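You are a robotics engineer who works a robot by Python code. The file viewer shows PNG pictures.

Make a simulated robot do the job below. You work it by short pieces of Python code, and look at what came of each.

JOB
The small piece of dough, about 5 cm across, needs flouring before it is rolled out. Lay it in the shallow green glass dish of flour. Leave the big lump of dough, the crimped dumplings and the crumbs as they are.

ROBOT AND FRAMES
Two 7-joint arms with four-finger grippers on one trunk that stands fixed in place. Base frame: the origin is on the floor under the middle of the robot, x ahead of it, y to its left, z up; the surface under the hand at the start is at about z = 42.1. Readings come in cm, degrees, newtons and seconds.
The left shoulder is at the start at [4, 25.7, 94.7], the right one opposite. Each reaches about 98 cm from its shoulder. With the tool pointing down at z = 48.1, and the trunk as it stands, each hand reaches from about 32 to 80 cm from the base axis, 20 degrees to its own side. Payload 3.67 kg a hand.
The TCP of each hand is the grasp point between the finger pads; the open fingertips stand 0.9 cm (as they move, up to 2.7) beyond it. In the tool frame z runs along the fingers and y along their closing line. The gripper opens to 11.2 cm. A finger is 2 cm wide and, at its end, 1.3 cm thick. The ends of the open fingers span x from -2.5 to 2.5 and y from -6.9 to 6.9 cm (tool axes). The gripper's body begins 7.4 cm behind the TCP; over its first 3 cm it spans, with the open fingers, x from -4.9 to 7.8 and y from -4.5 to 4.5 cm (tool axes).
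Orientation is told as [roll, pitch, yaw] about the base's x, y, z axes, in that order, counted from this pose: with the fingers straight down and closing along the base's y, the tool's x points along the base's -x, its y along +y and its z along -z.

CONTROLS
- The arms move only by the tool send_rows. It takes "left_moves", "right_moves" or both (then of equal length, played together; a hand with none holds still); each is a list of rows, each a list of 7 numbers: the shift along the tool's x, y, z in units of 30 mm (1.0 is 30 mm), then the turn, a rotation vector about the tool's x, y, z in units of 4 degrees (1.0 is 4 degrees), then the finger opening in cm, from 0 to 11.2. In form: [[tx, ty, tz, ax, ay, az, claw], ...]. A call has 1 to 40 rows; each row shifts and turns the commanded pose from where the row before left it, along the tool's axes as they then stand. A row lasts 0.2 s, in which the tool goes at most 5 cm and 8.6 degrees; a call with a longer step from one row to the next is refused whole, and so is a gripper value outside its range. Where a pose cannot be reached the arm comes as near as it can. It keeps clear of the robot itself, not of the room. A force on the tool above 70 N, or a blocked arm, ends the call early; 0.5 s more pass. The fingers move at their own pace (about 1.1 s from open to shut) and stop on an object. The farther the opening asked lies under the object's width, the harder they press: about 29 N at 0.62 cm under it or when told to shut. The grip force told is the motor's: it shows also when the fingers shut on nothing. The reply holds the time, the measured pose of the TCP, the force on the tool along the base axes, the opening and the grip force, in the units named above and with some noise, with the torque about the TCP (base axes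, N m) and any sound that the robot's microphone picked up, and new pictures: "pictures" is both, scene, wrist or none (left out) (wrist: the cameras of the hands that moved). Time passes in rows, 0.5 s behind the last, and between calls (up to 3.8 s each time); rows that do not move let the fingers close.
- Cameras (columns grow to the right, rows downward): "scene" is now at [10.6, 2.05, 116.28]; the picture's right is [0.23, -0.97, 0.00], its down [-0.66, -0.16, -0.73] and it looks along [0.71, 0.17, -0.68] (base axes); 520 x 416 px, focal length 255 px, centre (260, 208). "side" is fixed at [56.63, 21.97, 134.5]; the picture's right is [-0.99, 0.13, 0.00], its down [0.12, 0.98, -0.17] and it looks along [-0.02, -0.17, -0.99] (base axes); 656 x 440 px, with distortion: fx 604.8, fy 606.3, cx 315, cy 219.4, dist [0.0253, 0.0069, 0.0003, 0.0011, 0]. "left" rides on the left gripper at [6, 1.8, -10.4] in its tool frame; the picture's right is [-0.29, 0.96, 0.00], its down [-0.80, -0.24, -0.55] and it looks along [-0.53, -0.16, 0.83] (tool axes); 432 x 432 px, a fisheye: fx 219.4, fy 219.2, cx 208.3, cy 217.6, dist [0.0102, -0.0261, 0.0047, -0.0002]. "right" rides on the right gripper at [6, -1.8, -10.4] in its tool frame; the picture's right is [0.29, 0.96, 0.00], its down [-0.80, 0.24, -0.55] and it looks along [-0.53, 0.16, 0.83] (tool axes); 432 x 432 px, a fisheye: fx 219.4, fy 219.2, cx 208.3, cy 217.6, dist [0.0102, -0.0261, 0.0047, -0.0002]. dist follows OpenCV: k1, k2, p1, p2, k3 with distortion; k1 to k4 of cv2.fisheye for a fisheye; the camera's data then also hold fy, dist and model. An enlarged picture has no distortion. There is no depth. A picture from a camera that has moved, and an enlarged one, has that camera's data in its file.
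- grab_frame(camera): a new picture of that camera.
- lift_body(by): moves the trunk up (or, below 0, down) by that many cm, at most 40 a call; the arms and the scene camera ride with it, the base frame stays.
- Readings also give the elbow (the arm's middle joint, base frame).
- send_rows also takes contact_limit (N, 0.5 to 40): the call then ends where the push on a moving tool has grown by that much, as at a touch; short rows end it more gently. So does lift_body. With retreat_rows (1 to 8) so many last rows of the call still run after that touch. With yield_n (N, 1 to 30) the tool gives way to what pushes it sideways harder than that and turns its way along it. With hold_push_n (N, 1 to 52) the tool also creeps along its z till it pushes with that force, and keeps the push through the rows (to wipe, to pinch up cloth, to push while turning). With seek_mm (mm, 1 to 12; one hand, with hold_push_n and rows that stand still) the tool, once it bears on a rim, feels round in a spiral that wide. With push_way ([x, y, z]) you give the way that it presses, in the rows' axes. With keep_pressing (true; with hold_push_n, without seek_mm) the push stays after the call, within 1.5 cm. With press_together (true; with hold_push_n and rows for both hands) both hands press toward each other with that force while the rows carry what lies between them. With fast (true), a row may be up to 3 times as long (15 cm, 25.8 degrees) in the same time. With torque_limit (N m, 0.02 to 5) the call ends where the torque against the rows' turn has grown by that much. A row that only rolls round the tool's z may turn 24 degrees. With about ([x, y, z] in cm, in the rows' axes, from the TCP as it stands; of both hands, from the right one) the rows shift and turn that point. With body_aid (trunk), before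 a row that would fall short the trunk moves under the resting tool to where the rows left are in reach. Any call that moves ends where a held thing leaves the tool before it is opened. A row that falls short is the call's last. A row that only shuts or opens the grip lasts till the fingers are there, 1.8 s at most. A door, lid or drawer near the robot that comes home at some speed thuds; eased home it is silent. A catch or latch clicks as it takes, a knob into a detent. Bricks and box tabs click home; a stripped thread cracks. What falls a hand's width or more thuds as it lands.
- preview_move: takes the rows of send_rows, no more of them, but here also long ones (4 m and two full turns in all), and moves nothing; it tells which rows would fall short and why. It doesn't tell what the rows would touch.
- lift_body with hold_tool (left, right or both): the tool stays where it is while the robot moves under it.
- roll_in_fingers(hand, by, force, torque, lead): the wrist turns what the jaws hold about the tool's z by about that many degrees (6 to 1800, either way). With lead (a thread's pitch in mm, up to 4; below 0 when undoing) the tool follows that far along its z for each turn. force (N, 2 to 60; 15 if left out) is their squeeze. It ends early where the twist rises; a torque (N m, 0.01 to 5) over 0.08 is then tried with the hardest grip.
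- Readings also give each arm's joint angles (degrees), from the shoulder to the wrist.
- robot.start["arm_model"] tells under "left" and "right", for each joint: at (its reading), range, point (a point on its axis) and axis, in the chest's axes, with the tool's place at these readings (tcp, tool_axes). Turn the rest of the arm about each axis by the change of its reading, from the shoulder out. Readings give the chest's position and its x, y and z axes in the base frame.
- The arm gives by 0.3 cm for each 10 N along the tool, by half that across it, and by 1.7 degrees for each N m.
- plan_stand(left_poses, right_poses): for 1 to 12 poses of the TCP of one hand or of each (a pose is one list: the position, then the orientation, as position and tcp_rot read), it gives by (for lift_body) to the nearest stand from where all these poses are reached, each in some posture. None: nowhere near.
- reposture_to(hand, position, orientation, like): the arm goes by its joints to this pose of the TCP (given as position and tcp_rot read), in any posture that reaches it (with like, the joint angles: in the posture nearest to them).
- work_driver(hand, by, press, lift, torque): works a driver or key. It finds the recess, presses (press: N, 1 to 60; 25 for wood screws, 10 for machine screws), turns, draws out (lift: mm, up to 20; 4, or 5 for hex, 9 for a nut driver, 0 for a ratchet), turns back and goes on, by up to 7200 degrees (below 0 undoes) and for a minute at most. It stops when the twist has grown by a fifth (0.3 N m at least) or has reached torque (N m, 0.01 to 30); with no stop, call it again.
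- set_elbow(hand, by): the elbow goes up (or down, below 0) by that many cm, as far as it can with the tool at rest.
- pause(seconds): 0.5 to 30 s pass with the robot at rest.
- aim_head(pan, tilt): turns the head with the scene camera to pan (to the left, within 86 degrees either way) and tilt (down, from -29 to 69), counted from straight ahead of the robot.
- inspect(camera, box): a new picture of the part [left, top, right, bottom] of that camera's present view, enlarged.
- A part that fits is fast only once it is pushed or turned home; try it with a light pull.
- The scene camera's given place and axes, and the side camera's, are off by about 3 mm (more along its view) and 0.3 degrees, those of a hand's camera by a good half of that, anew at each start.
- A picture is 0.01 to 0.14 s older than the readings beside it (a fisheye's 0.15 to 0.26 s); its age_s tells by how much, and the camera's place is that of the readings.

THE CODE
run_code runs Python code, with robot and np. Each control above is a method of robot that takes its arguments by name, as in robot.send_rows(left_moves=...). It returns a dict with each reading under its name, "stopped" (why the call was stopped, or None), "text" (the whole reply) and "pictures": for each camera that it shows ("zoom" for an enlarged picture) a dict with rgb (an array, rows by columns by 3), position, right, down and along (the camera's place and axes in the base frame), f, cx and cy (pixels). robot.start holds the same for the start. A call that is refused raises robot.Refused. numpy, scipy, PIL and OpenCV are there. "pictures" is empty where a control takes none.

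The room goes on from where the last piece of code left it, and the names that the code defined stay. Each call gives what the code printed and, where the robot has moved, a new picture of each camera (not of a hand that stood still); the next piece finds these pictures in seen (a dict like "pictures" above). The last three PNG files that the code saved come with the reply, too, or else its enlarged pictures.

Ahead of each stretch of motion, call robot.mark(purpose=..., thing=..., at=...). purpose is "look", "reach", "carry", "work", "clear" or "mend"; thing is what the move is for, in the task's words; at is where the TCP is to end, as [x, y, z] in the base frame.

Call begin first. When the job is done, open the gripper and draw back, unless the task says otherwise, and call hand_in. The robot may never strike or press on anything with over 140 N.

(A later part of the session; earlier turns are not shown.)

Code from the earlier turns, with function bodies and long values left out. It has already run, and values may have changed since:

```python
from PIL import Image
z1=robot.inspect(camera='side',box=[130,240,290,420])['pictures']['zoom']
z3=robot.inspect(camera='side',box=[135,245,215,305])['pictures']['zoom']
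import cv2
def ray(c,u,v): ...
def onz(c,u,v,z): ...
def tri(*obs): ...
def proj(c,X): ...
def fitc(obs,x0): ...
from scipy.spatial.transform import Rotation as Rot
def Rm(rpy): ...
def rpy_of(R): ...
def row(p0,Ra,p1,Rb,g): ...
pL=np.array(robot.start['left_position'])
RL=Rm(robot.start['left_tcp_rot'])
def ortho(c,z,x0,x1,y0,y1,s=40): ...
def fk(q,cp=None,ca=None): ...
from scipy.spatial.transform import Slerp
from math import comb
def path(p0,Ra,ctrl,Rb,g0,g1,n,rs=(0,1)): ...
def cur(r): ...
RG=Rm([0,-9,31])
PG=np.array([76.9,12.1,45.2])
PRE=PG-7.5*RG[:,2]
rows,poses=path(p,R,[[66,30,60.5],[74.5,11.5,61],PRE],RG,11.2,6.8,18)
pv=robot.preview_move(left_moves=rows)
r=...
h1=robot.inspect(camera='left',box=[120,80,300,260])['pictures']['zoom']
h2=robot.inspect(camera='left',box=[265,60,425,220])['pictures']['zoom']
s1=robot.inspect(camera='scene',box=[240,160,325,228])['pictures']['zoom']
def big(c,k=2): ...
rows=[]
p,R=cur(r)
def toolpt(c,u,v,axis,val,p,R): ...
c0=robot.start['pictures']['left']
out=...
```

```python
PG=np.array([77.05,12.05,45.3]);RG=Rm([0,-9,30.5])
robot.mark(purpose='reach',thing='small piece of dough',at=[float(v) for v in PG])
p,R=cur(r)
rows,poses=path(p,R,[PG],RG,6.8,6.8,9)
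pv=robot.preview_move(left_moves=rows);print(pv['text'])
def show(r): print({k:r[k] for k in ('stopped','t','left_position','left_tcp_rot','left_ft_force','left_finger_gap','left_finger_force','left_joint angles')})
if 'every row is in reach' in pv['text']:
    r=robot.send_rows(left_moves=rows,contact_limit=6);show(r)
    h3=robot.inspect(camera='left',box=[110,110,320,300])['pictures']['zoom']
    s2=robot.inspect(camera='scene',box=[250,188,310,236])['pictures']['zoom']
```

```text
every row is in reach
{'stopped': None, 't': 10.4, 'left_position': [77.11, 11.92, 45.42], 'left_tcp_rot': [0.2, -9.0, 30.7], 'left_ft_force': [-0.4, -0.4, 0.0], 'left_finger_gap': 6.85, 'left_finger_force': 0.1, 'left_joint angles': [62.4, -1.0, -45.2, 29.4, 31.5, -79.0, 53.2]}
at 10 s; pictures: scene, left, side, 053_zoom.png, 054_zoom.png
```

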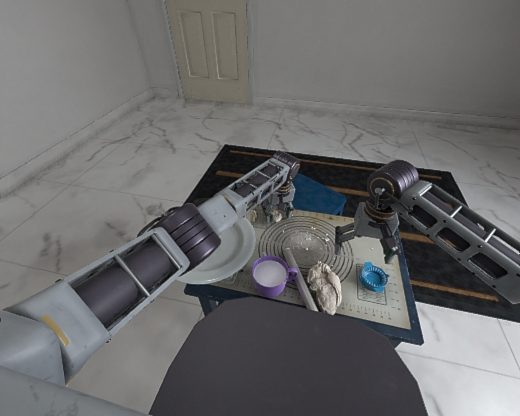

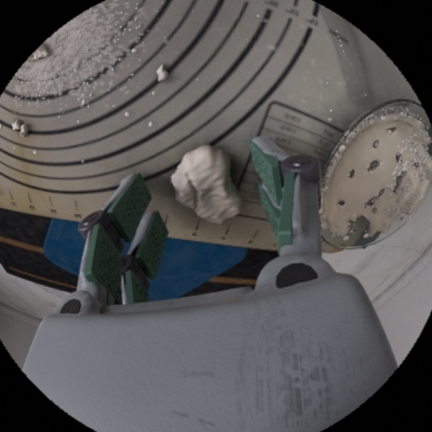

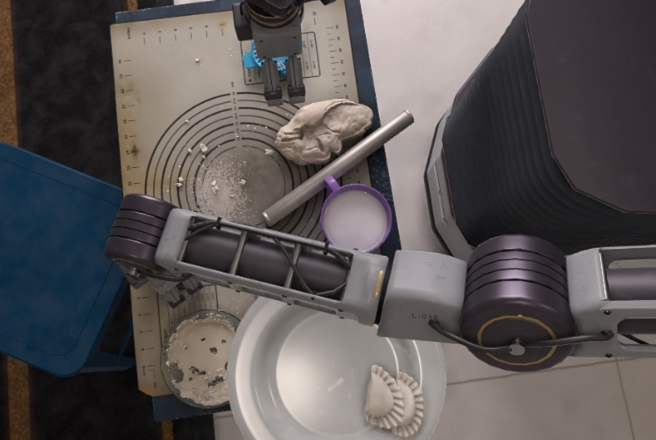

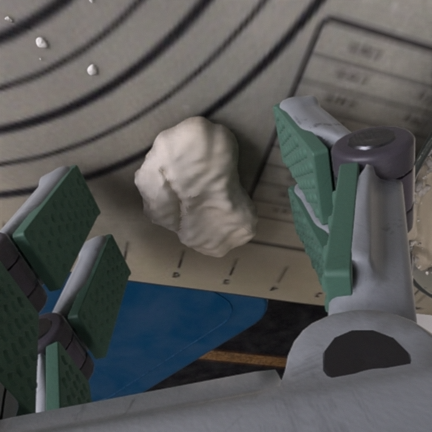

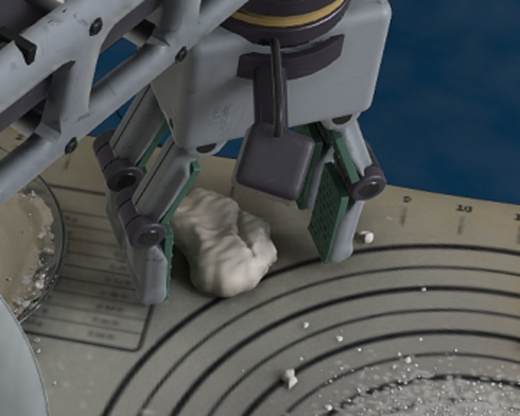

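```python
rows=[[0,0.035,0.01,0,0,0,g] for g in (5.9,5.1,4.4,3.55)]+[[0,0,0,0,0,0,3.55]]*2
r=robot.send_rows(left_moves=rows);show(r)
h3=robot.inspect(camera='left',box=[110,110,320,300])['pictures']['zoom']
s2=robot.inspect(camera='scene',box=[250,188,310,236])['pictures']['zoom']
```

```text
{'stopped': None, 't': 11.6, 'left_position': [76.66, 12.37, 45.35], 'left_tcp_rot': [-0.2, -8.9, 30.8], 'left_ft_force': [0.2, -0.9, 0.0], 'left_finger_gap': 3.56, 'left_finger_force': 0.4, 'left_joint angles': [60.8, 0.8, -45.0, 33.2, 31.6, -80.1, 53.8]}
at 12 s; pictures: scene, left, side, 057_zoom.png, 058_zoom.png
```

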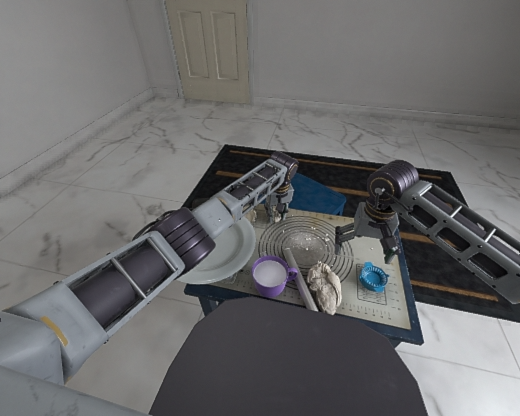

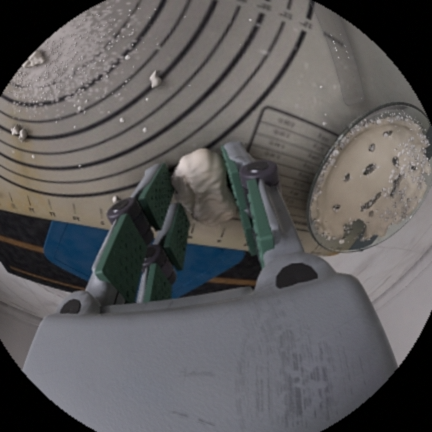

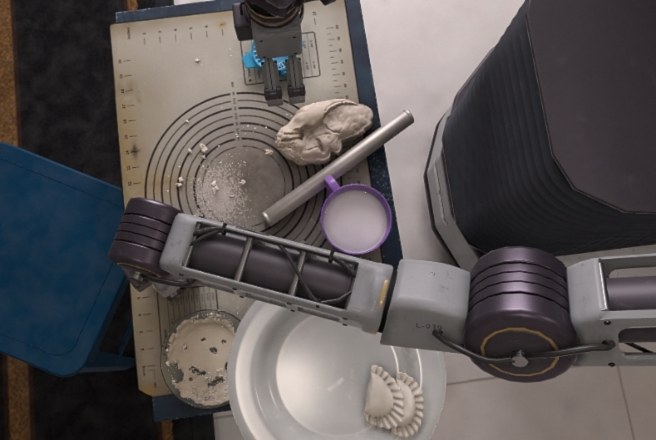

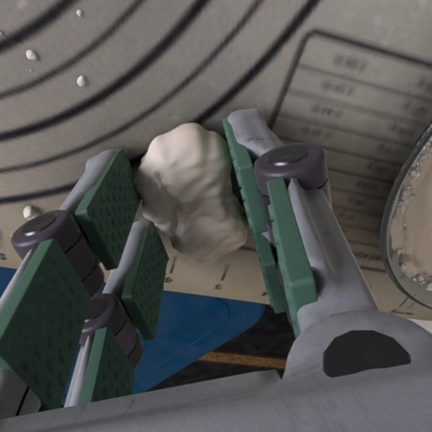

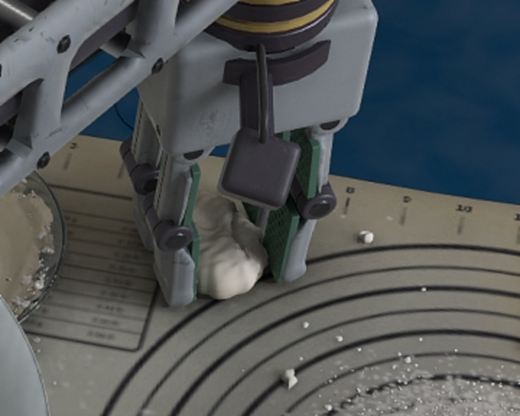

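```python
r=robot.send_rows(left_moves=[[0,0,0,0,0,0,3.0],[0,0,0,0,0,0,3.0]]);show(r)
h3=robot.inspect(camera='left',box=[130,120,290,270])['pictures']['zoom']
s2=robot.inspect(camera='scene',box=[250,188,310,236])['pictures']['zoom']
```

```text
{'stopped': None, 't': 12.4, 'left_position': [76.65, 12.38, 45.34], 'left_tcp_rot': [-0.4, -9.2, 30.8], 'left_ft_force': [0.2, -0.3, 0.6], 'left_finger_gap': 2.65, 'left_finger_force': 1.7, 'left_joint angles': [60.4, 1.1, -45.1, 34.2, 31.3, -80.1, 54.2]}
at 12 s; pictures: scene, left, side, 061_zoom.png, 062_zoom.png
```

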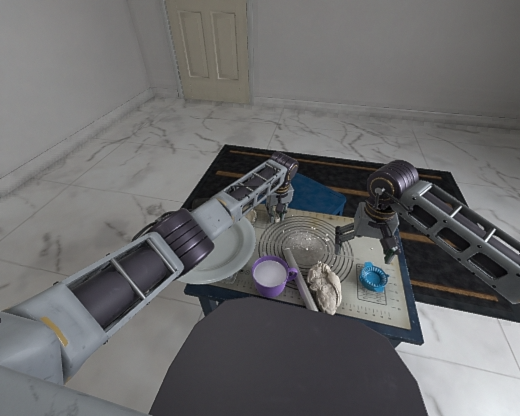

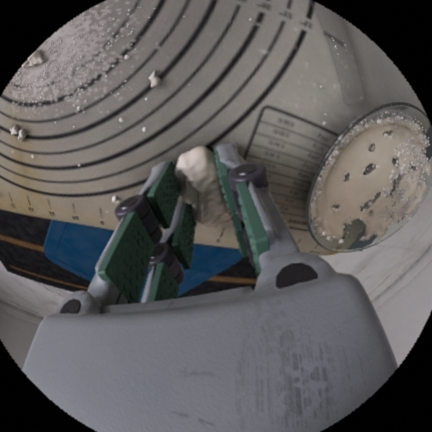

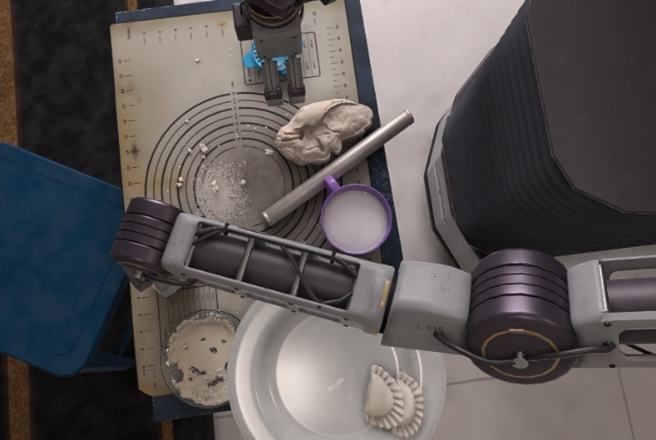

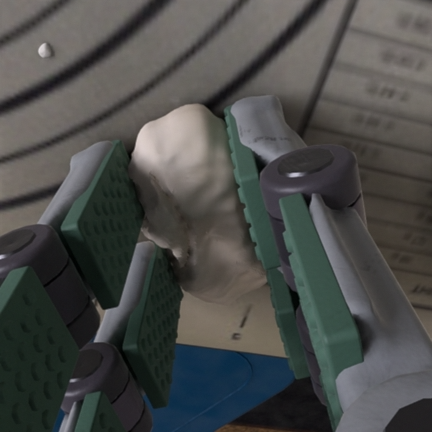

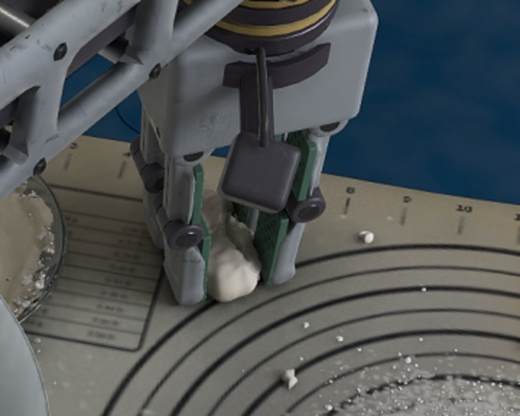

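```python
def box(x,y,z,n=9):
    return np.stack(np.meshgrid(np.linspace(*x,n),np.linspace(*y,n),np.linspace(*z,21)),-1).reshape(-1,3)
HP=np.vstack([box((-2.7,2.7),(-4.5,4.5),(-7.4,2.7)),box((-4.9,7.8),(-4.5,4.5),(-12,-7.4))])
def clear(p,R):
    W=HP@R.T+p
    dr=np.maximum(np.hypot(W[:,0]-54.73,W[:,1]-28.7)-14.55,0);dz=np.maximum(W[:,2]-51.1,0)
    d=np.hypot(dr,dz);n=len(d)//2
    return d[:n].min().round(2),d[n:].min().round(2)
for yaw in (30,15,5,0,-10):
    for pit in (-9,-6):
        R_=Rm([0,pit,yaw]);P_=np.array([73.7,24.4,0])-2.4*R_[:,2];P_[2]=46.2
        print(yaw,pit,P_.round(2),clear(P_,R_))
robot.mark(purpose='carry',thing='small piece of dough',at=[73.4,24.4,46.2])
p,R=cur(r)
rows,poses=path(p,R,[p+[0,0,3],p+[-0.3,0.9,5.2]],R,3.0,3.0,7)
r=robot.send_rows(left_moves=rows);show(r)
h3=robot.inspect(camera='left',box=[130,120,290,270])['pictures']['zoom']
s2=robot.inspect(camera='scene',box=[240,178,310,234])['pictures']['zoom']
```

```text
30 -9 [73.37 24.21 46.2 ] (np.float64(0.0), np.float64(1.19))
30 -6 [73.48 24.27 46.2 ] (np.float64(0.0), np.float64(1.64))
15 -9 [73.34 24.3  46.2 ] (np.float64(0.0), np.float64(1.19))
15 -6 [73.46 24.34 46.2 ] (np.float64(0.0), np.float64(1.64))
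5 -9 [73.33 24.37 46.2 ] (np.float64(0.16), np.float64(1.19))
5 -6 [73.45 24.38 46.2 ] (np.float64(0.57), np.float64(1.64))
0 -9 [73.32 24.4  46.2 ] (np.float64(0.54), np.float64(1.19))
0 -6 [73.45 24.4  46.2 ] (np.float64(0.94), np.float64(1.64))
-10 -9 [73.33 24.47 46.2 ] (np.float64(1.0), np.float64(1.19))
-10 -6 [73.45 24.44 46.2 ] (np.float64(1.39), np.float64(1.64))
{'stopped': None, 't': 14.9, 'left_position': [76.45, 13.28, 50.45], 'left_tcp_rot': [-0.3, -9.1, 30.7], 'left_ft_force': [-0.6, 0.5, 0.6], 'left_finger_gap': 2.56, 'left_finger_force': 0.6, 'left_joint angles': [61.3, 5.6, -46.5, 43.8, 34.4, -87.3, 56.2]}
at 15 s; pictures: scene, left, side, 065_zoom.png, 066_zoom.png
```

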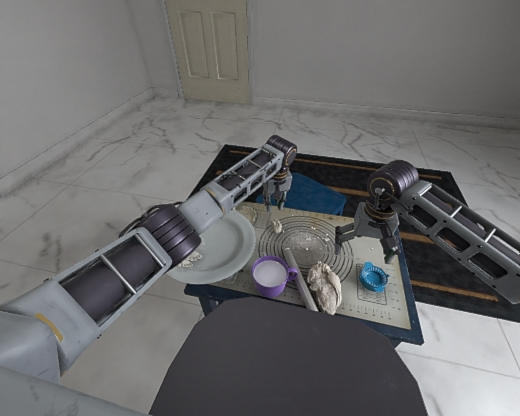

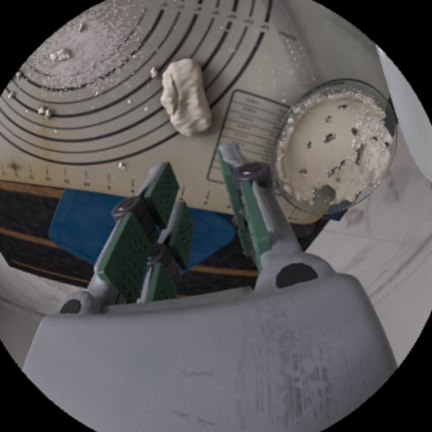

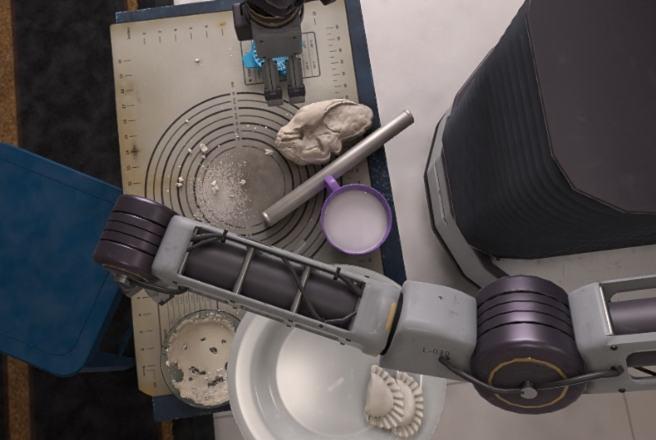

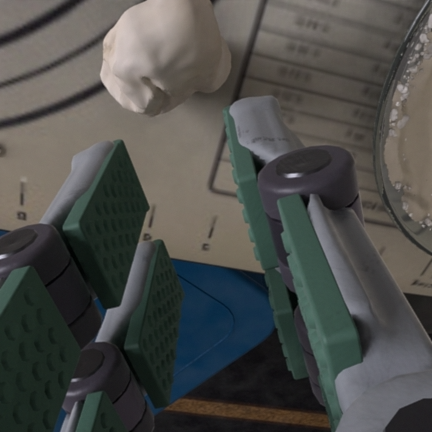

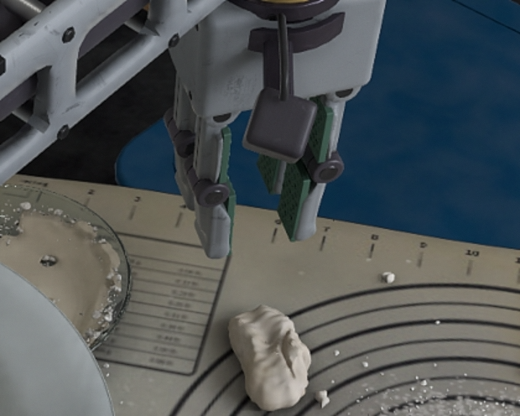

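```python
print(r['text'])
h4=robot.inspect(camera='left',box=[130,40,240,150])['pictures']['zoom']
s3=robot.inspect(camera='scene',box=[258,213,293,241])['pictures']['zoom']
rr=robot.inspect(camera='right',box=[250,170,400,300])['pictures']['zoom']
rows=[]
for c in (h4,s3):
    ims=[]
    for z in (42.2,43.1,44.0):
        im=ortho(c,z,68,78,6,15).copy()
        for k in range(0,400,40):
            im[k,::4]=(0,255,0)
            if k<360: im[::4,k]=(0,255,0)
        ims.append(im)
    rows.append(np.hstack(ims))
Image.fromarray(np.vstack(rows)).save('ortho.png')
Image.fromarray(np.hstack([big(h4),big(rr)])).save('h.png')
Image.fromarray(big(s3)).save('s.png')
```

```text
t: 14.9
left_position: [76.45, 13.28, 50.45]
left_tcp_rot: [-0.3, -9.1, 30.7]
left_ft_force: [-0.6, 0.5, 0.6]
left_ft_torque: [0.0, -0.03, -0.01]
left_finger_gap: 2.56
left_finger_force: 0.6
left_joint angles: [61.3, 5.6, -46.5, 43.8, 34.4, -87.3, 56.2]
left_elbow: [35.82, 26.74, 72.94]
right_position: [56.74, -14.11, 56.31]
right_tcp_rot: [0.0, 0.1, 0.0]
right_ft_force: [0.9, -0.5, 0.6]
right_ft_torque: [0.02, 0.0, 0.03]
right_finger_gap: 11.17
right_finger_force: 0.1
right_joint angles: [56.3, 35.3, -60.6, 97.6, -116.3, 100.8, -127.5]
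right_elbow: [30.1, -43.92, 72.85]
left joints allow a turn about the tool's z of: [230.0, -130.0]
trunk travel left (down, up): [-0.3, 51.1]
chest position: [0.56, -0.01, 88.13]
chest axes: [[1.0, 0.0, -0.0056], [0.0, 1.0, 0.0006], [0.0056, -0.0006, 1.0]]
head pan, tilt: [13.5, 42.8]
at 15 s; pictures: ortho.png, h.png, s.png
```

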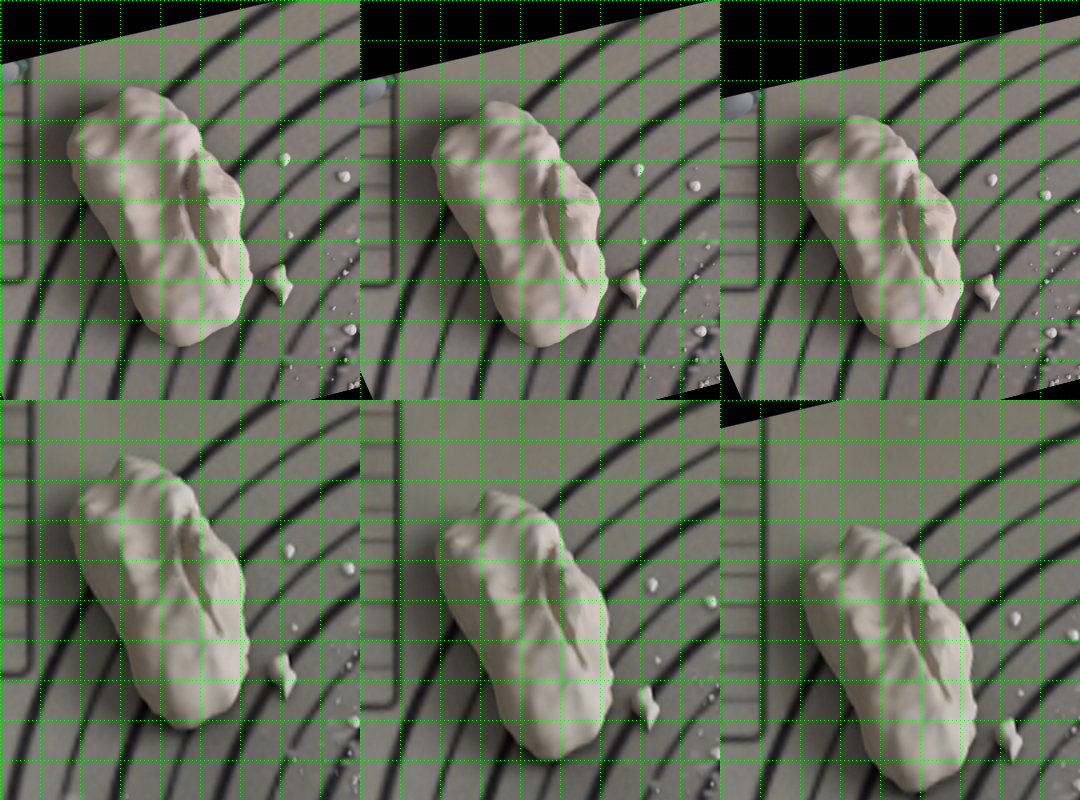

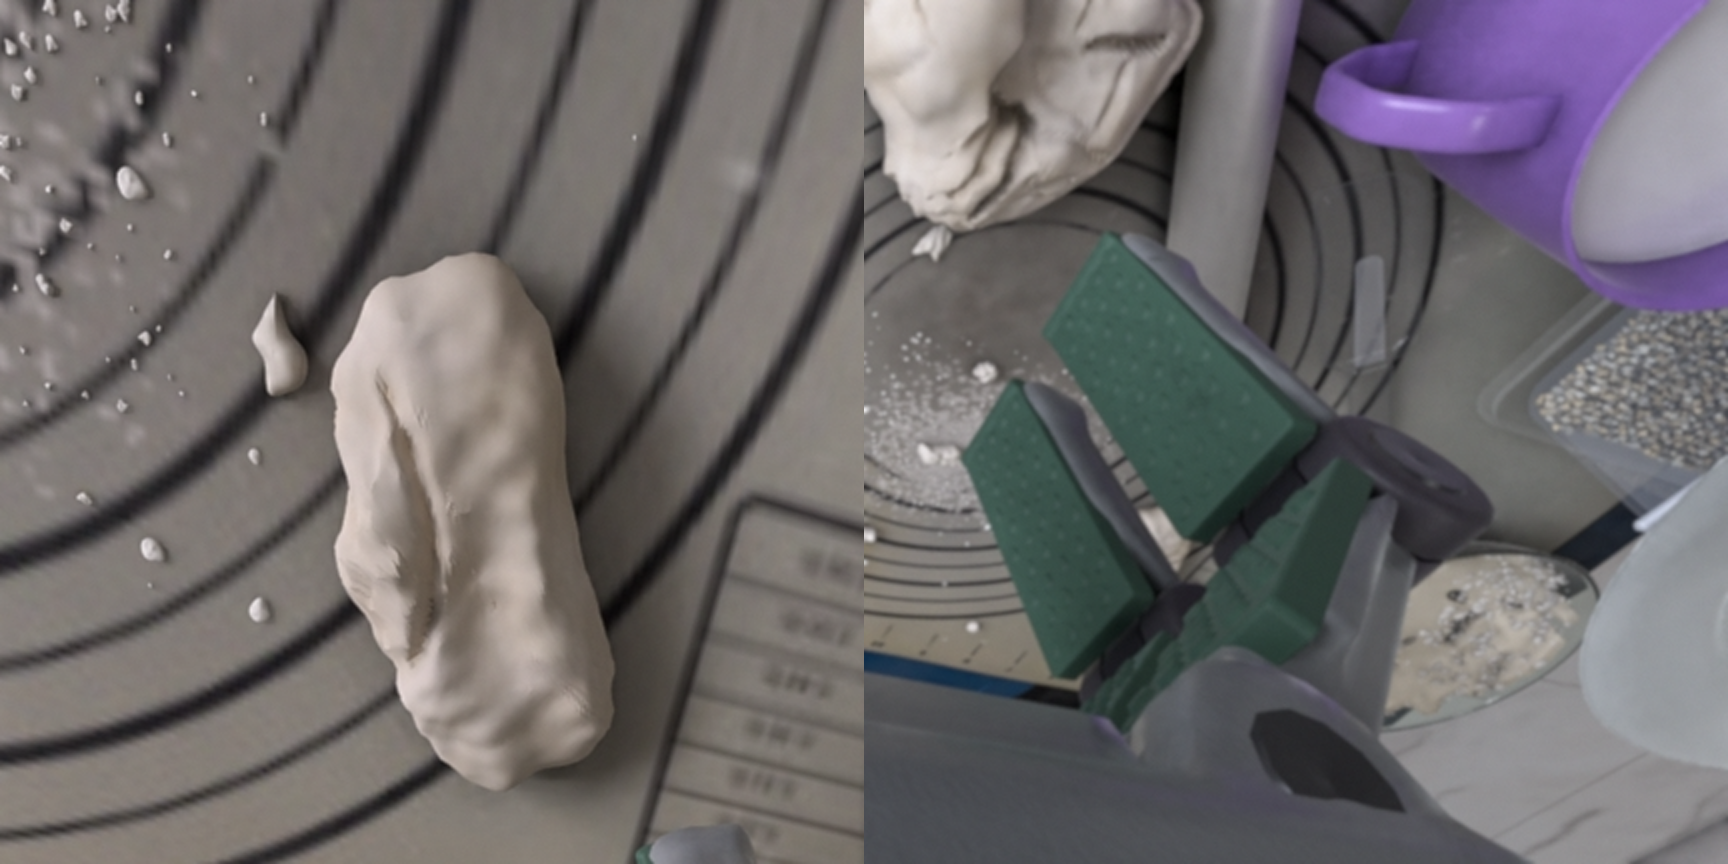

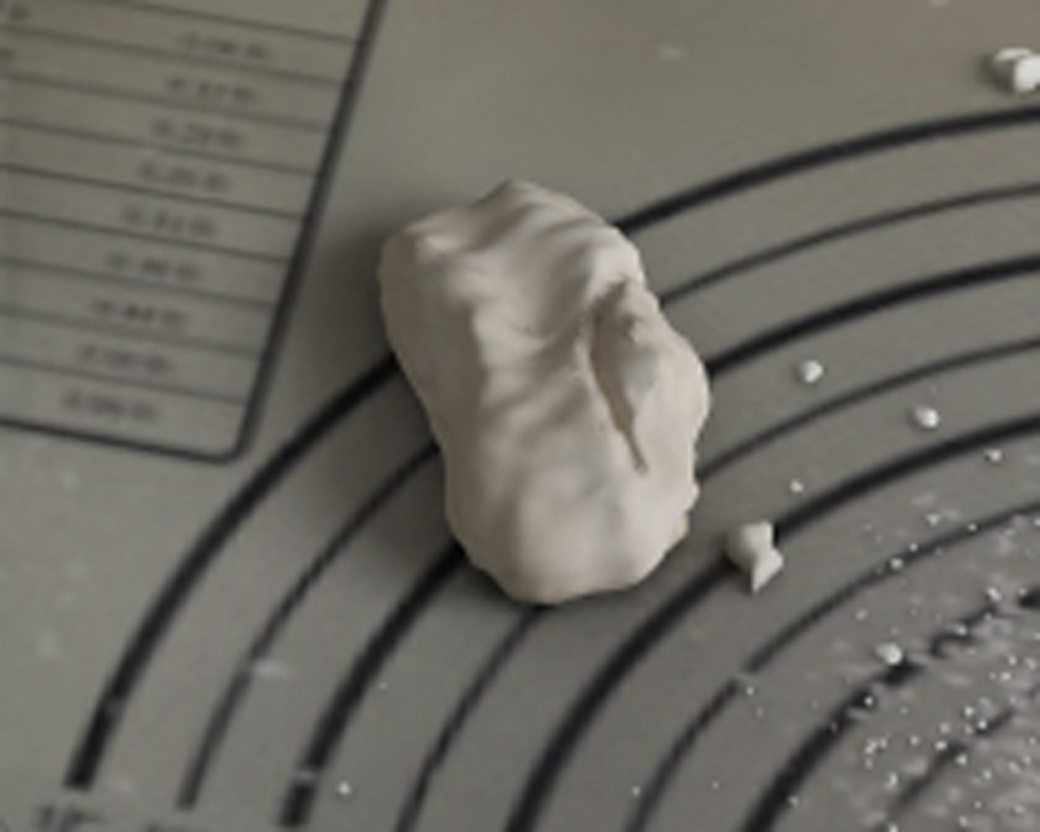

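```python
p,R=cur(r)
print(toolpt(h3,121,140,0,2.5,p,R),toolpt(h3,225,108,0,2.5,p,R))
for a,b in (((121,140),(293,241)),((225,108),(232,253))):
    X,e=tri((h3,*a),(s2,*b));print(X,e,(R.T@(X-p)).round(2))
ol=[(475,253),(510,270),(545,320),(564,390),(567,480),(585,580),(613,665),(610,725),(570,762),(500,791),(445,762),(400,695),(375,640),(340,580),(336,545),(348,490),(333,385),(355,325),(378,282),(430,266)]
out=np.array([onz(h4,u/2,v/2,43.1) for u,v in ol])[:,:2]
M=cv2.moments(out.astype(np.float32));C=np.array([M['m10'],M['m01']])/M['m00'];print('centre',C,M['m00'])
cr=np.array([onz(h4,u/2,v/2,42.4) for u,v in [(275,292),(253,338),(268,395),(305,380),(303,350)]])[:,:2]
yaw=24;a=np.array([np.cos(np.radians(yaw)),np.sin(np.radians(yaw))]);b=np.array([-a[1],a[0]])
print(np.c_[(out-C)@a,(out-C)@b].round(2).tolist());print('crumb',np.c_[(cr-C)@a,(cr-C)@b].round(2).tolist())
print('top',tri((h4,380/2,378/2),(s3,643/2,468/2)),tri((h4,412/2,662/2),(s3,622/2,285/2)),'mat',tri((h4,745/2,497/2),(s3,232/2,460/2)))
```

```text
[ 2.5  -1.68  2.42] [2.5  1.03 2.46]
[75.42 10.6  47.97] [0.17, 0.17] [ 2.62 -1.77  2.1 ]
[73.98 13.06 48.  ] [0.03, 0.03] [2.6  1.08 2.06]
centre [72.49012469 10.89730131] 16.95571358241068
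[[-3.08, 0.76], [-2.87, 1.13], [-2.35, 1.44], [-1.65, 1.54], [-0.71, 1.4], [0.47, 1.43], [1.62, 1.64], [2.45, 1.46], [2.88, 0.77], [3.11, -0.4], [2.52, -1.12], [1.46, -1.52], [0.68, -1.65], [-0.13, -1.89], [-0.54, -1.81], [-1.11, -1.45], [-2.19, -1.27], [-2.7, -0.82], [-3.03, -0.43], [-3.06, 0.21]]
crumb [[-3.15, -1.78], [-2.78, -2.22], [-2.2, -2.25], [-2.26, -1.72], [-2.56, -1.64]]
top (array([70.75,  9.38, 43.75]), [0.08, 0.08]) (array([73.84, 10.17, 43.51]), [0.06, 0.06]) mat (array([70.95, 14.33, 42.44]), [0.05, 0.05])
at 15 s; pictures: none, as the robot has not moved
```

```python
PG=np.array([72.78,11.3,44.75]);RG=Rm([0,0,24])
robot.mark(purpose='mend',thing='small piece of dough',at=[float(v) for v in PG])
p,R=cur(r)
PA=PG+[0,0,3.6]
rows1,poses=path(p,R,[[73.0,11.4,50.8],PA],RG,5.2,5.2,8)
rows2,_=path(PA,RG,[PG],RG,5.2,5.2,10)
pv=robot.preview_move(left_moves=rows1+rows2);print(pv['text'],clear(PG,RG))
if 'every row is in reach' in pv['text']:
    r=robot.send_rows(left_moves=rows1);show(r)
    p,R=cur(r)
    rows2,_=path(p,R,[PG+[0,0,2],PG],RG,5.2,5.2,10)
    r=robot.send_rows(left_moves=rows2,contact_limit=3.5);show(r)
    h3=robot.inspect(camera='left',box=[110,110,300,280])['pictures']['zoom']
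    s2=robot.inspect(camera='scene',box=[250,198,306,243])['pictures']['zoom']
```

```text
every row is in reach (np.float64(5.35), np.float64(4.38))
{'stopped': None, 't': 17.3, 'left_position': [72.77, 11.21, 48.49], 'left_tcp_rot': [0.3, 0.1, 23.7], 'left_ft_force': [-0.3, -0.3, 0.2], 'left_finger_gap': 5.16, 'left_finger_force': 0.0, 'left_joint angles': [59.0, 5.0, -44.8, 44.3, 39.1, -92.1, 49.1]}
{'stopped': None, 't': 19.7, 'left_position': [72.89, 11.19, 44.67], 'left_tcp_rot': [0.0, 0.1, 24.3], 'left_ft_force': [0.3, 0.5, 0.6], 'left_finger_gap': 5.16, 'left_finger_force': 0.0, 'left_joint angles': [58.5, 2.8, -44.8, 37.9, 38.4, -86.9, 47.5]}
at 20 s; pictures: scene, left, side, 074_zoom.png, 075_zoom.png
```

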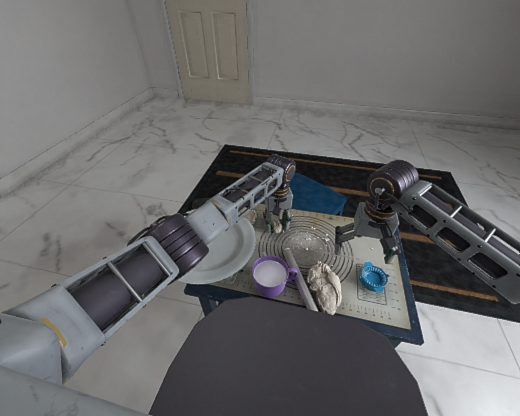

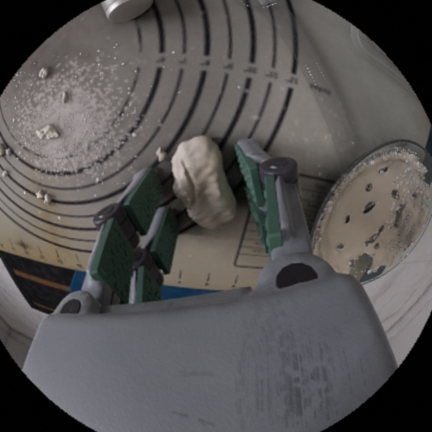

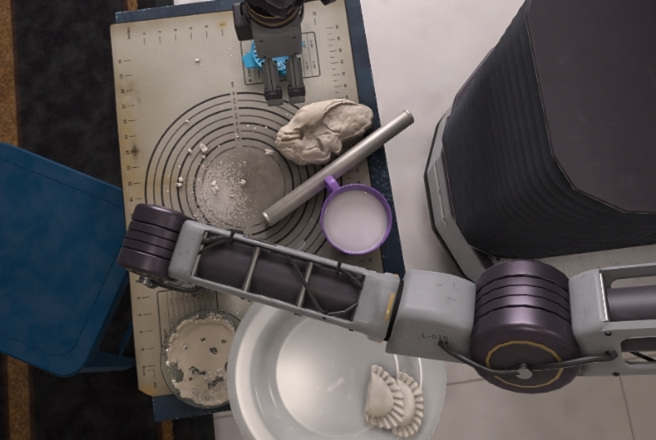

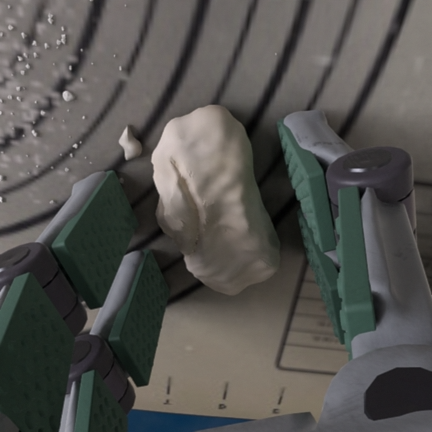

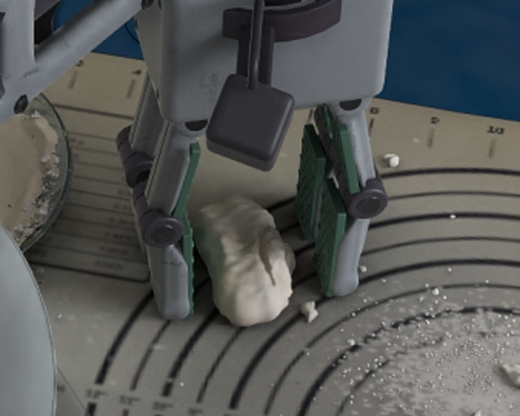

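```python
p,R=cur(r)
for a_,b_ in (((113,172),(329,297)),((278,123),(193,313))):
    X,e=tri((h3,*a_),(s2,*b_));print(X,e,(R.T@(X-p)).round(2))
print('crumb',tri((h3,129,142),(s2,310,311)))
PD=np.array([73.7,24.7,45.5]);RD=Rm([0,0,-8])
rowsC,poses=path(p,R,[p+[0,0,6.5],[73.5,12.5,50.5],[74.6,24.2,50.5],PD+[0.2,0,4.5],PD+[0,0,1.2]],RD,2.4,2.4,16,rs=(0.15,0.8))
for q in poses: print(q[0].round(1),rpy_of(q[1]).round(0),clear(*q))
print(robot.preview_move(left_moves=rowsC)['text'],clear(PD,RD))
```

```text
[71.91  7.42 42.23] [0.11, 0.11] [ 2.44 -3.03  2.44]
[69.58 12.23 42.7 ] [0.03, 0.03] [2.59 2.31 1.97]
crumb (array([70.77,  7.98, 42.55]), [0.09, 0.09])
[72.9 11.2 44.9] [-0.  0. 24.] (np.float64(5.51), np.float64(4.6))
[72.9 11.2 45.4] [-0.  0. 24.] (np.float64(5.51), np.float64(4.76))
[72.9 11.2 46.3] [-0.  0. 24.] (np.float64(5.48), np.float64(5.12))
[73.  11.4 47.5] [-0.  0. 24.] (np.float64(5.38), np.float64(5.69))
[73.1 12.1 48.7] [-0.  0. 21.] (np.float64(4.96), np.float64(6.05))
[73.3 13.5 49.6] [-0.  0. 16.] (np.float64(4.23), np.float64(6.23))
[73.5 15.2 50.1] [-0.  0. 12.] (np.float64(3.46), np.float64(6.38))
[73.7 17.1 50.2] [-0.  0.  7.] (np.float64(2.89), np.float64(6.53))
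[73.9 18.9 50.2] [-0.  0.  2.] (np.float64(2.57), np.float64(6.5))
[74.  20.7 50. ] [-0.  0. -3.] (np.float64(2.51), np.float64(6.34))
[74.  22.4 49.7] [-0.  0. -7.] (np.float64(2.65), np.float64(6.03))
[74.  23.7 49.2] [ 0.  0. -8.] (np.float64(2.49), np.float64(5.47))
[73.9 24.5 48.3] [ 0.  0. -8.] (np.float64(2.28), np.float64(4.59))
[73.8 24.7 47.4] [ 0.  0. -8.] (np.float64(2.15), np.float64(3.73))
[73.7 24.7 46.9] [ 0.  0. -8.] (np.float64(2.11), np.float64(3.18))
[73.7 24.7 46.7] [ 0.  0. -8.] (np.float64(2.09), np.float64(3.0))
every row is in reach (np.float64(2.09), np.float64(1.8))
at 20 s; pictures: scene, side
```

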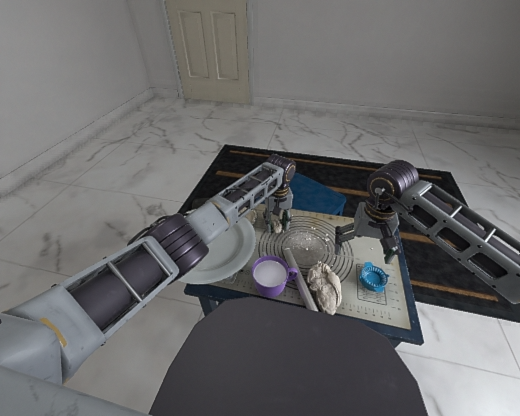

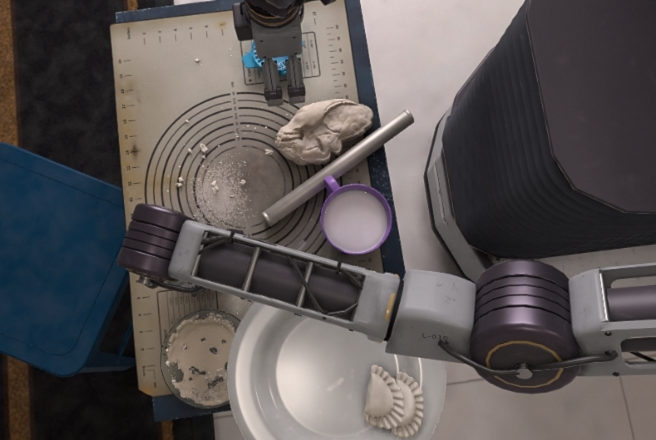

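```python
rows=[[0,0,0.01,0,0,0,g] for g in (4.3,3.4,2.5)]+[[0,0,0,0,0,0,2.5]]
r=robot.send_rows(left_moves=rows);show(r)
h3=robot.inspect(camera='left',box=[130,110,290,270])['pictures']['zoom']
s2=robot.inspect(camera='scene',box=[250,198,306,243])['pictures']['zoom']
```

```text
{'stopped': None, 't': 21.5, 'left_position': [72.89, 11.26, 44.83], 'left_tcp_rot': [0.0, 0.1, 24.1], 'left_ft_force': [-1.9, -0.9, 5.0], 'left_finger_gap': 2.32, 'left_finger_force': 3.8, 'left_joint angles': [58.6, 2.9, -44.8, 38.0, 38.3, -86.9, 47.5]}
at 22 s; pictures: scene, left, side, 080_zoom.png, 081_zoom.png
```

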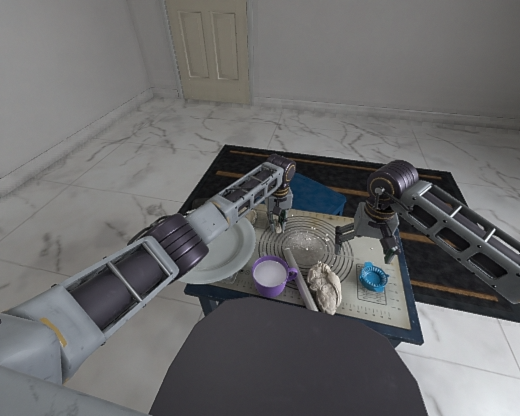

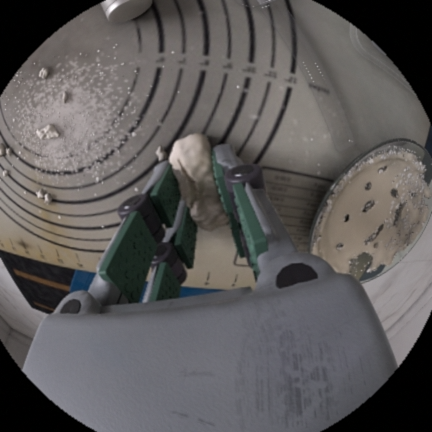

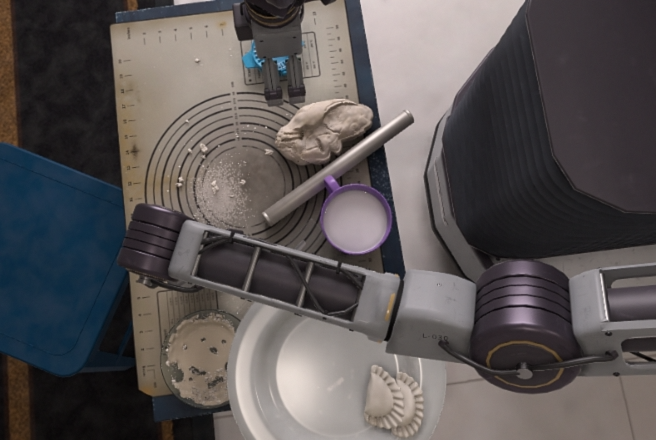

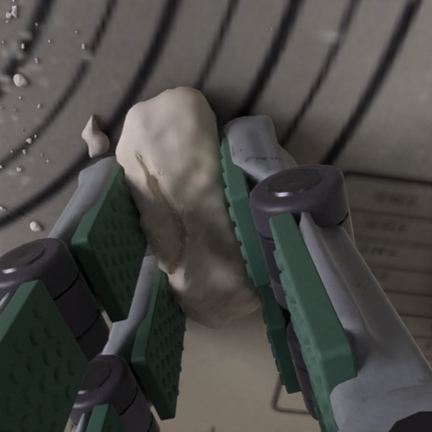

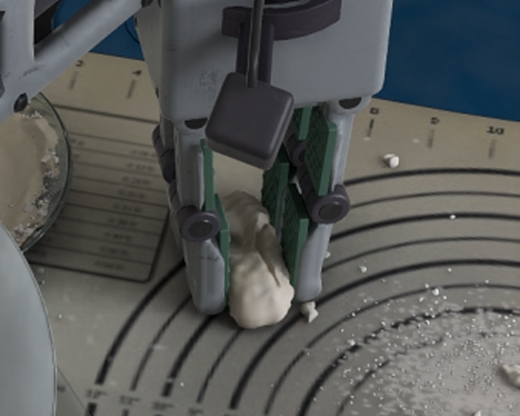

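```python
PD=np.array([73.5,24.7,45.8])
robot.mark(purpose='carry',thing='small piece of dough',at=[float(v) for v in PD])
p,R=cur(r)
rows,poses=path(p,R,[p+[0,0,2.5],p+[0.1,0.4,4.0]],R,2.5,2.5,5)
r=robot.send_rows(left_moves=rows);show(r)
h3=robot.inspect(camera='left',box=[130,110,290,270])['pictures']['zoom']
s2=robot.inspect(camera='scene',box=[250,193,306,238])['pictures']['zoom']
```

```text
{'stopped': None, 't': 23.0, 'left_position': [72.89, 11.59, 48.53], 'left_tcp_rot': [0.0, 0.2, 24.3], 'left_ft_force': [0.3, -0.3, -0.6], 'left_finger_gap': 2.25, 'left_finger_force': 1.3, 'left_joint angles': [58.8, 5.1, -43.7, 44.3, 38.6, -92.1, 48.9]}
at 23 s; pictures: scene, left, side, 084_zoom.png, 085_zoom.png
```

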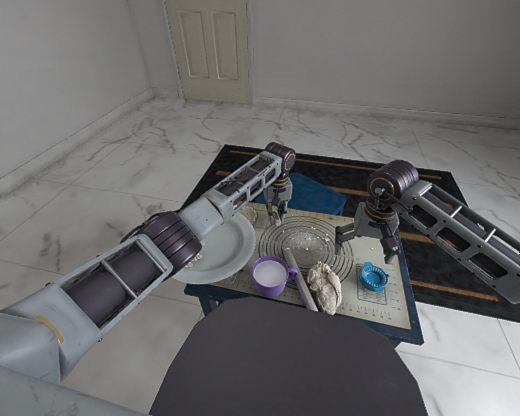

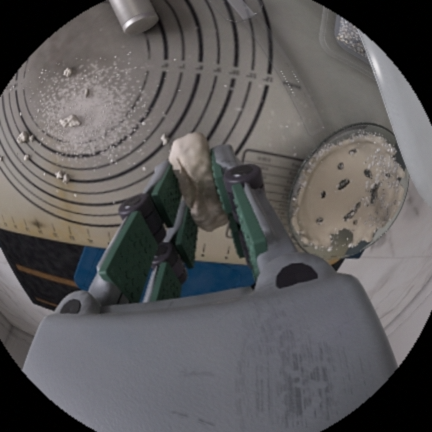

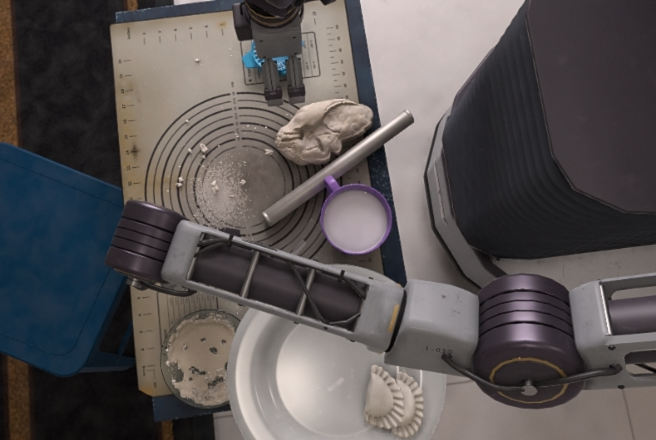

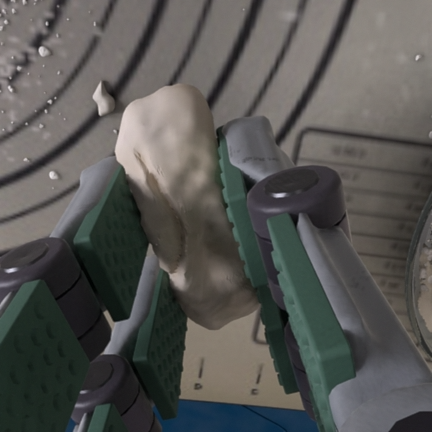

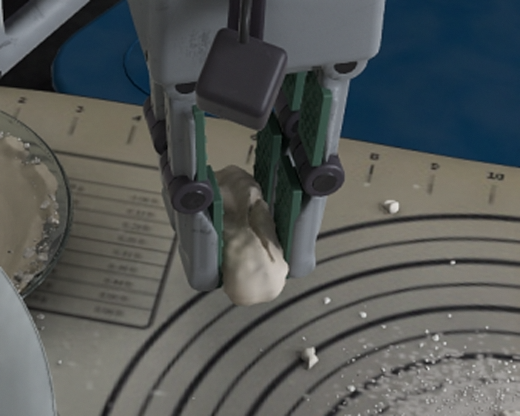

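```python
p,R=cur(r)
rowsC,poses=path(p,R,[[73.2,13.0,50.5],[74.4,24.0,50.5],PD+[0.2,0,4.2],PD+[0,0,0.7]],RD,2.2,2.2,12,rs=(0.0,0.75))
print(min(min(clear(*q)) for q in poses))
r=robot.send_rows(left_moves=rowsC);show(r)
if r['stopped'] is None:
    p,R=cur(r)
    dz=p[2]-45.65
    r=robot.send_rows(left_moves=[[0,0,dz/3/3,0,0,0,2.2]]*3,contact_limit=2.5);show(r)
h3=robot.inspect(camera='left',box=[100,70,320,290])['pictures']['zoom']
s2=robot.inspect(camera='scene',box=[215,190,275,238])['pictures']['zoom']
```

```text
1.9
{'stopped': None, 't': 25.8, 'left_position': [73.56, 24.89, 46.53], 'left_tcp_rot': [-0.1, 0.1, -8.0], 'left_ft_force': [0.3, 0.8, -1.2], 'left_finger_gap': 2.22, 'left_finger_force': 1.4, 'left_joint angles': [57.8, 17.2, -45.5, 45.4, 45.6, -88.9, 8.2]}
{'stopped': None, 't': 26.9, 'left_position': [73.56, 24.95, 45.78], 'left_tcp_rot': [-0.1, 0.0, -8.0], 'left_ft_force': [-0.2, -0.3, 0.4], 'left_finger_gap': 2.22, 'left_finger_force': 1.1, 'left_joint angles': [57.5, 16.9, -45.6, 44.6, 45.4, -88.0, 7.9]}
at 27 s; pictures: scene, left, side, 089_zoom.png, 090_zoom.png
```

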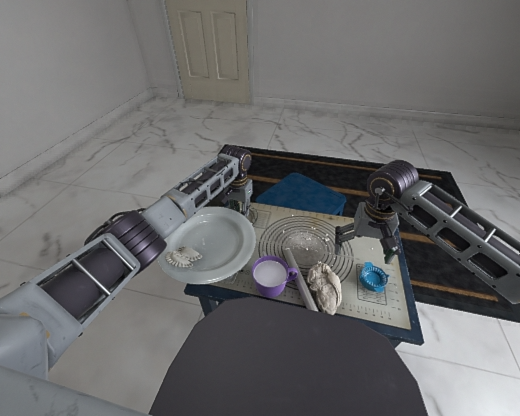

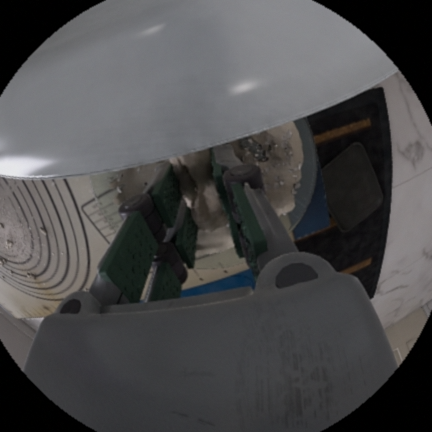

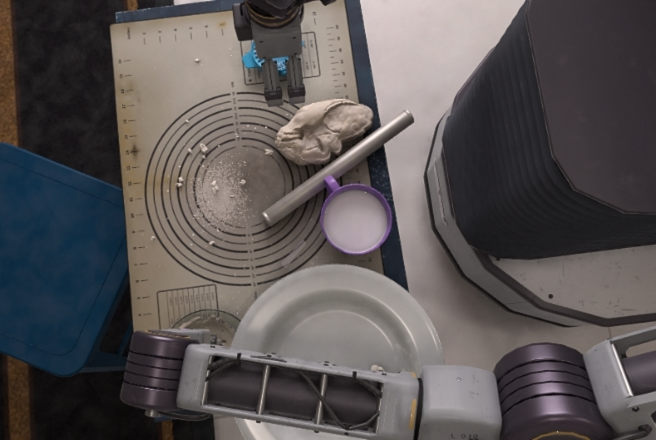

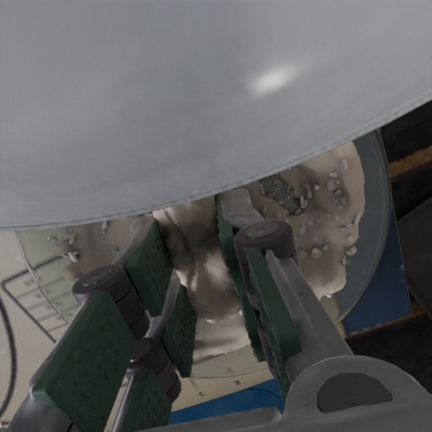

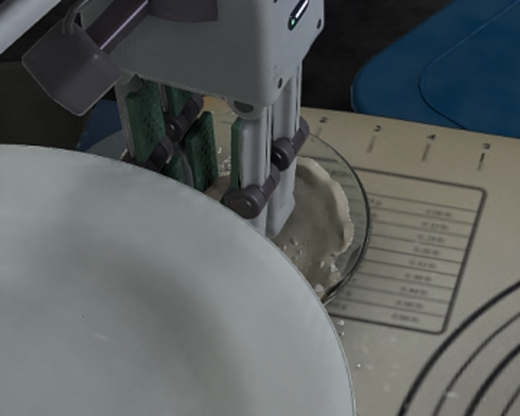

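```python
r=robot.send_rows(left_moves=[[0,0,0.045,0,0,0,2.2]]*2,contact_limit=2.0);show(r)
PE=np.array([62.,43.,62.])
robot.mark(purpose='clear',thing='small piece of dough',at=[float(v) for v in PE])
r=robot.send_rows(left_moves=[[0,0,0,0,0,0,3.2],[0,0,-0.04,0,0,0,4.0],[0,0,-0.08,0,0,0,4.8]]);show(r)
h3=robot.inspect(camera='left',box=[100,70,320,290])['pictures']['zoom']
s2=robot.inspect(camera='scene',box=[215,190,275,238])['pictures']['zoom']
```

```text
{'stopped': None, 't': 28.0, 'left_position': [73.5, 24.99, 45.32], 'left_tcp_rot': [-0.1, 0.0, -8.0], 'left_ft_force': [0.5, 1.0, 0.1], 'left_finger_gap': 2.22, 'left_finger_force': 0.9, 'left_joint angles': [57.4, 16.7, -45.6, 44.0, 45.3, -87.5, 7.6]}
{'stopped': None, 't': 29.4, 'left_position': [73.61, 24.79, 45.79], 'left_tcp_rot': [0.3, -0.3, -8.0], 'left_ft_force': [0.3, 0.0, -1.4], 'left_finger_gap': 4.81, 'left_finger_force': 0.1, 'left_joint angles': [57.4, 16.9, -45.6, 45.0, 45.1, -87.9, 8.1]}
at 30 s; pictures: scene, left, side, 094_zoom.png, 095_zoom.png
```

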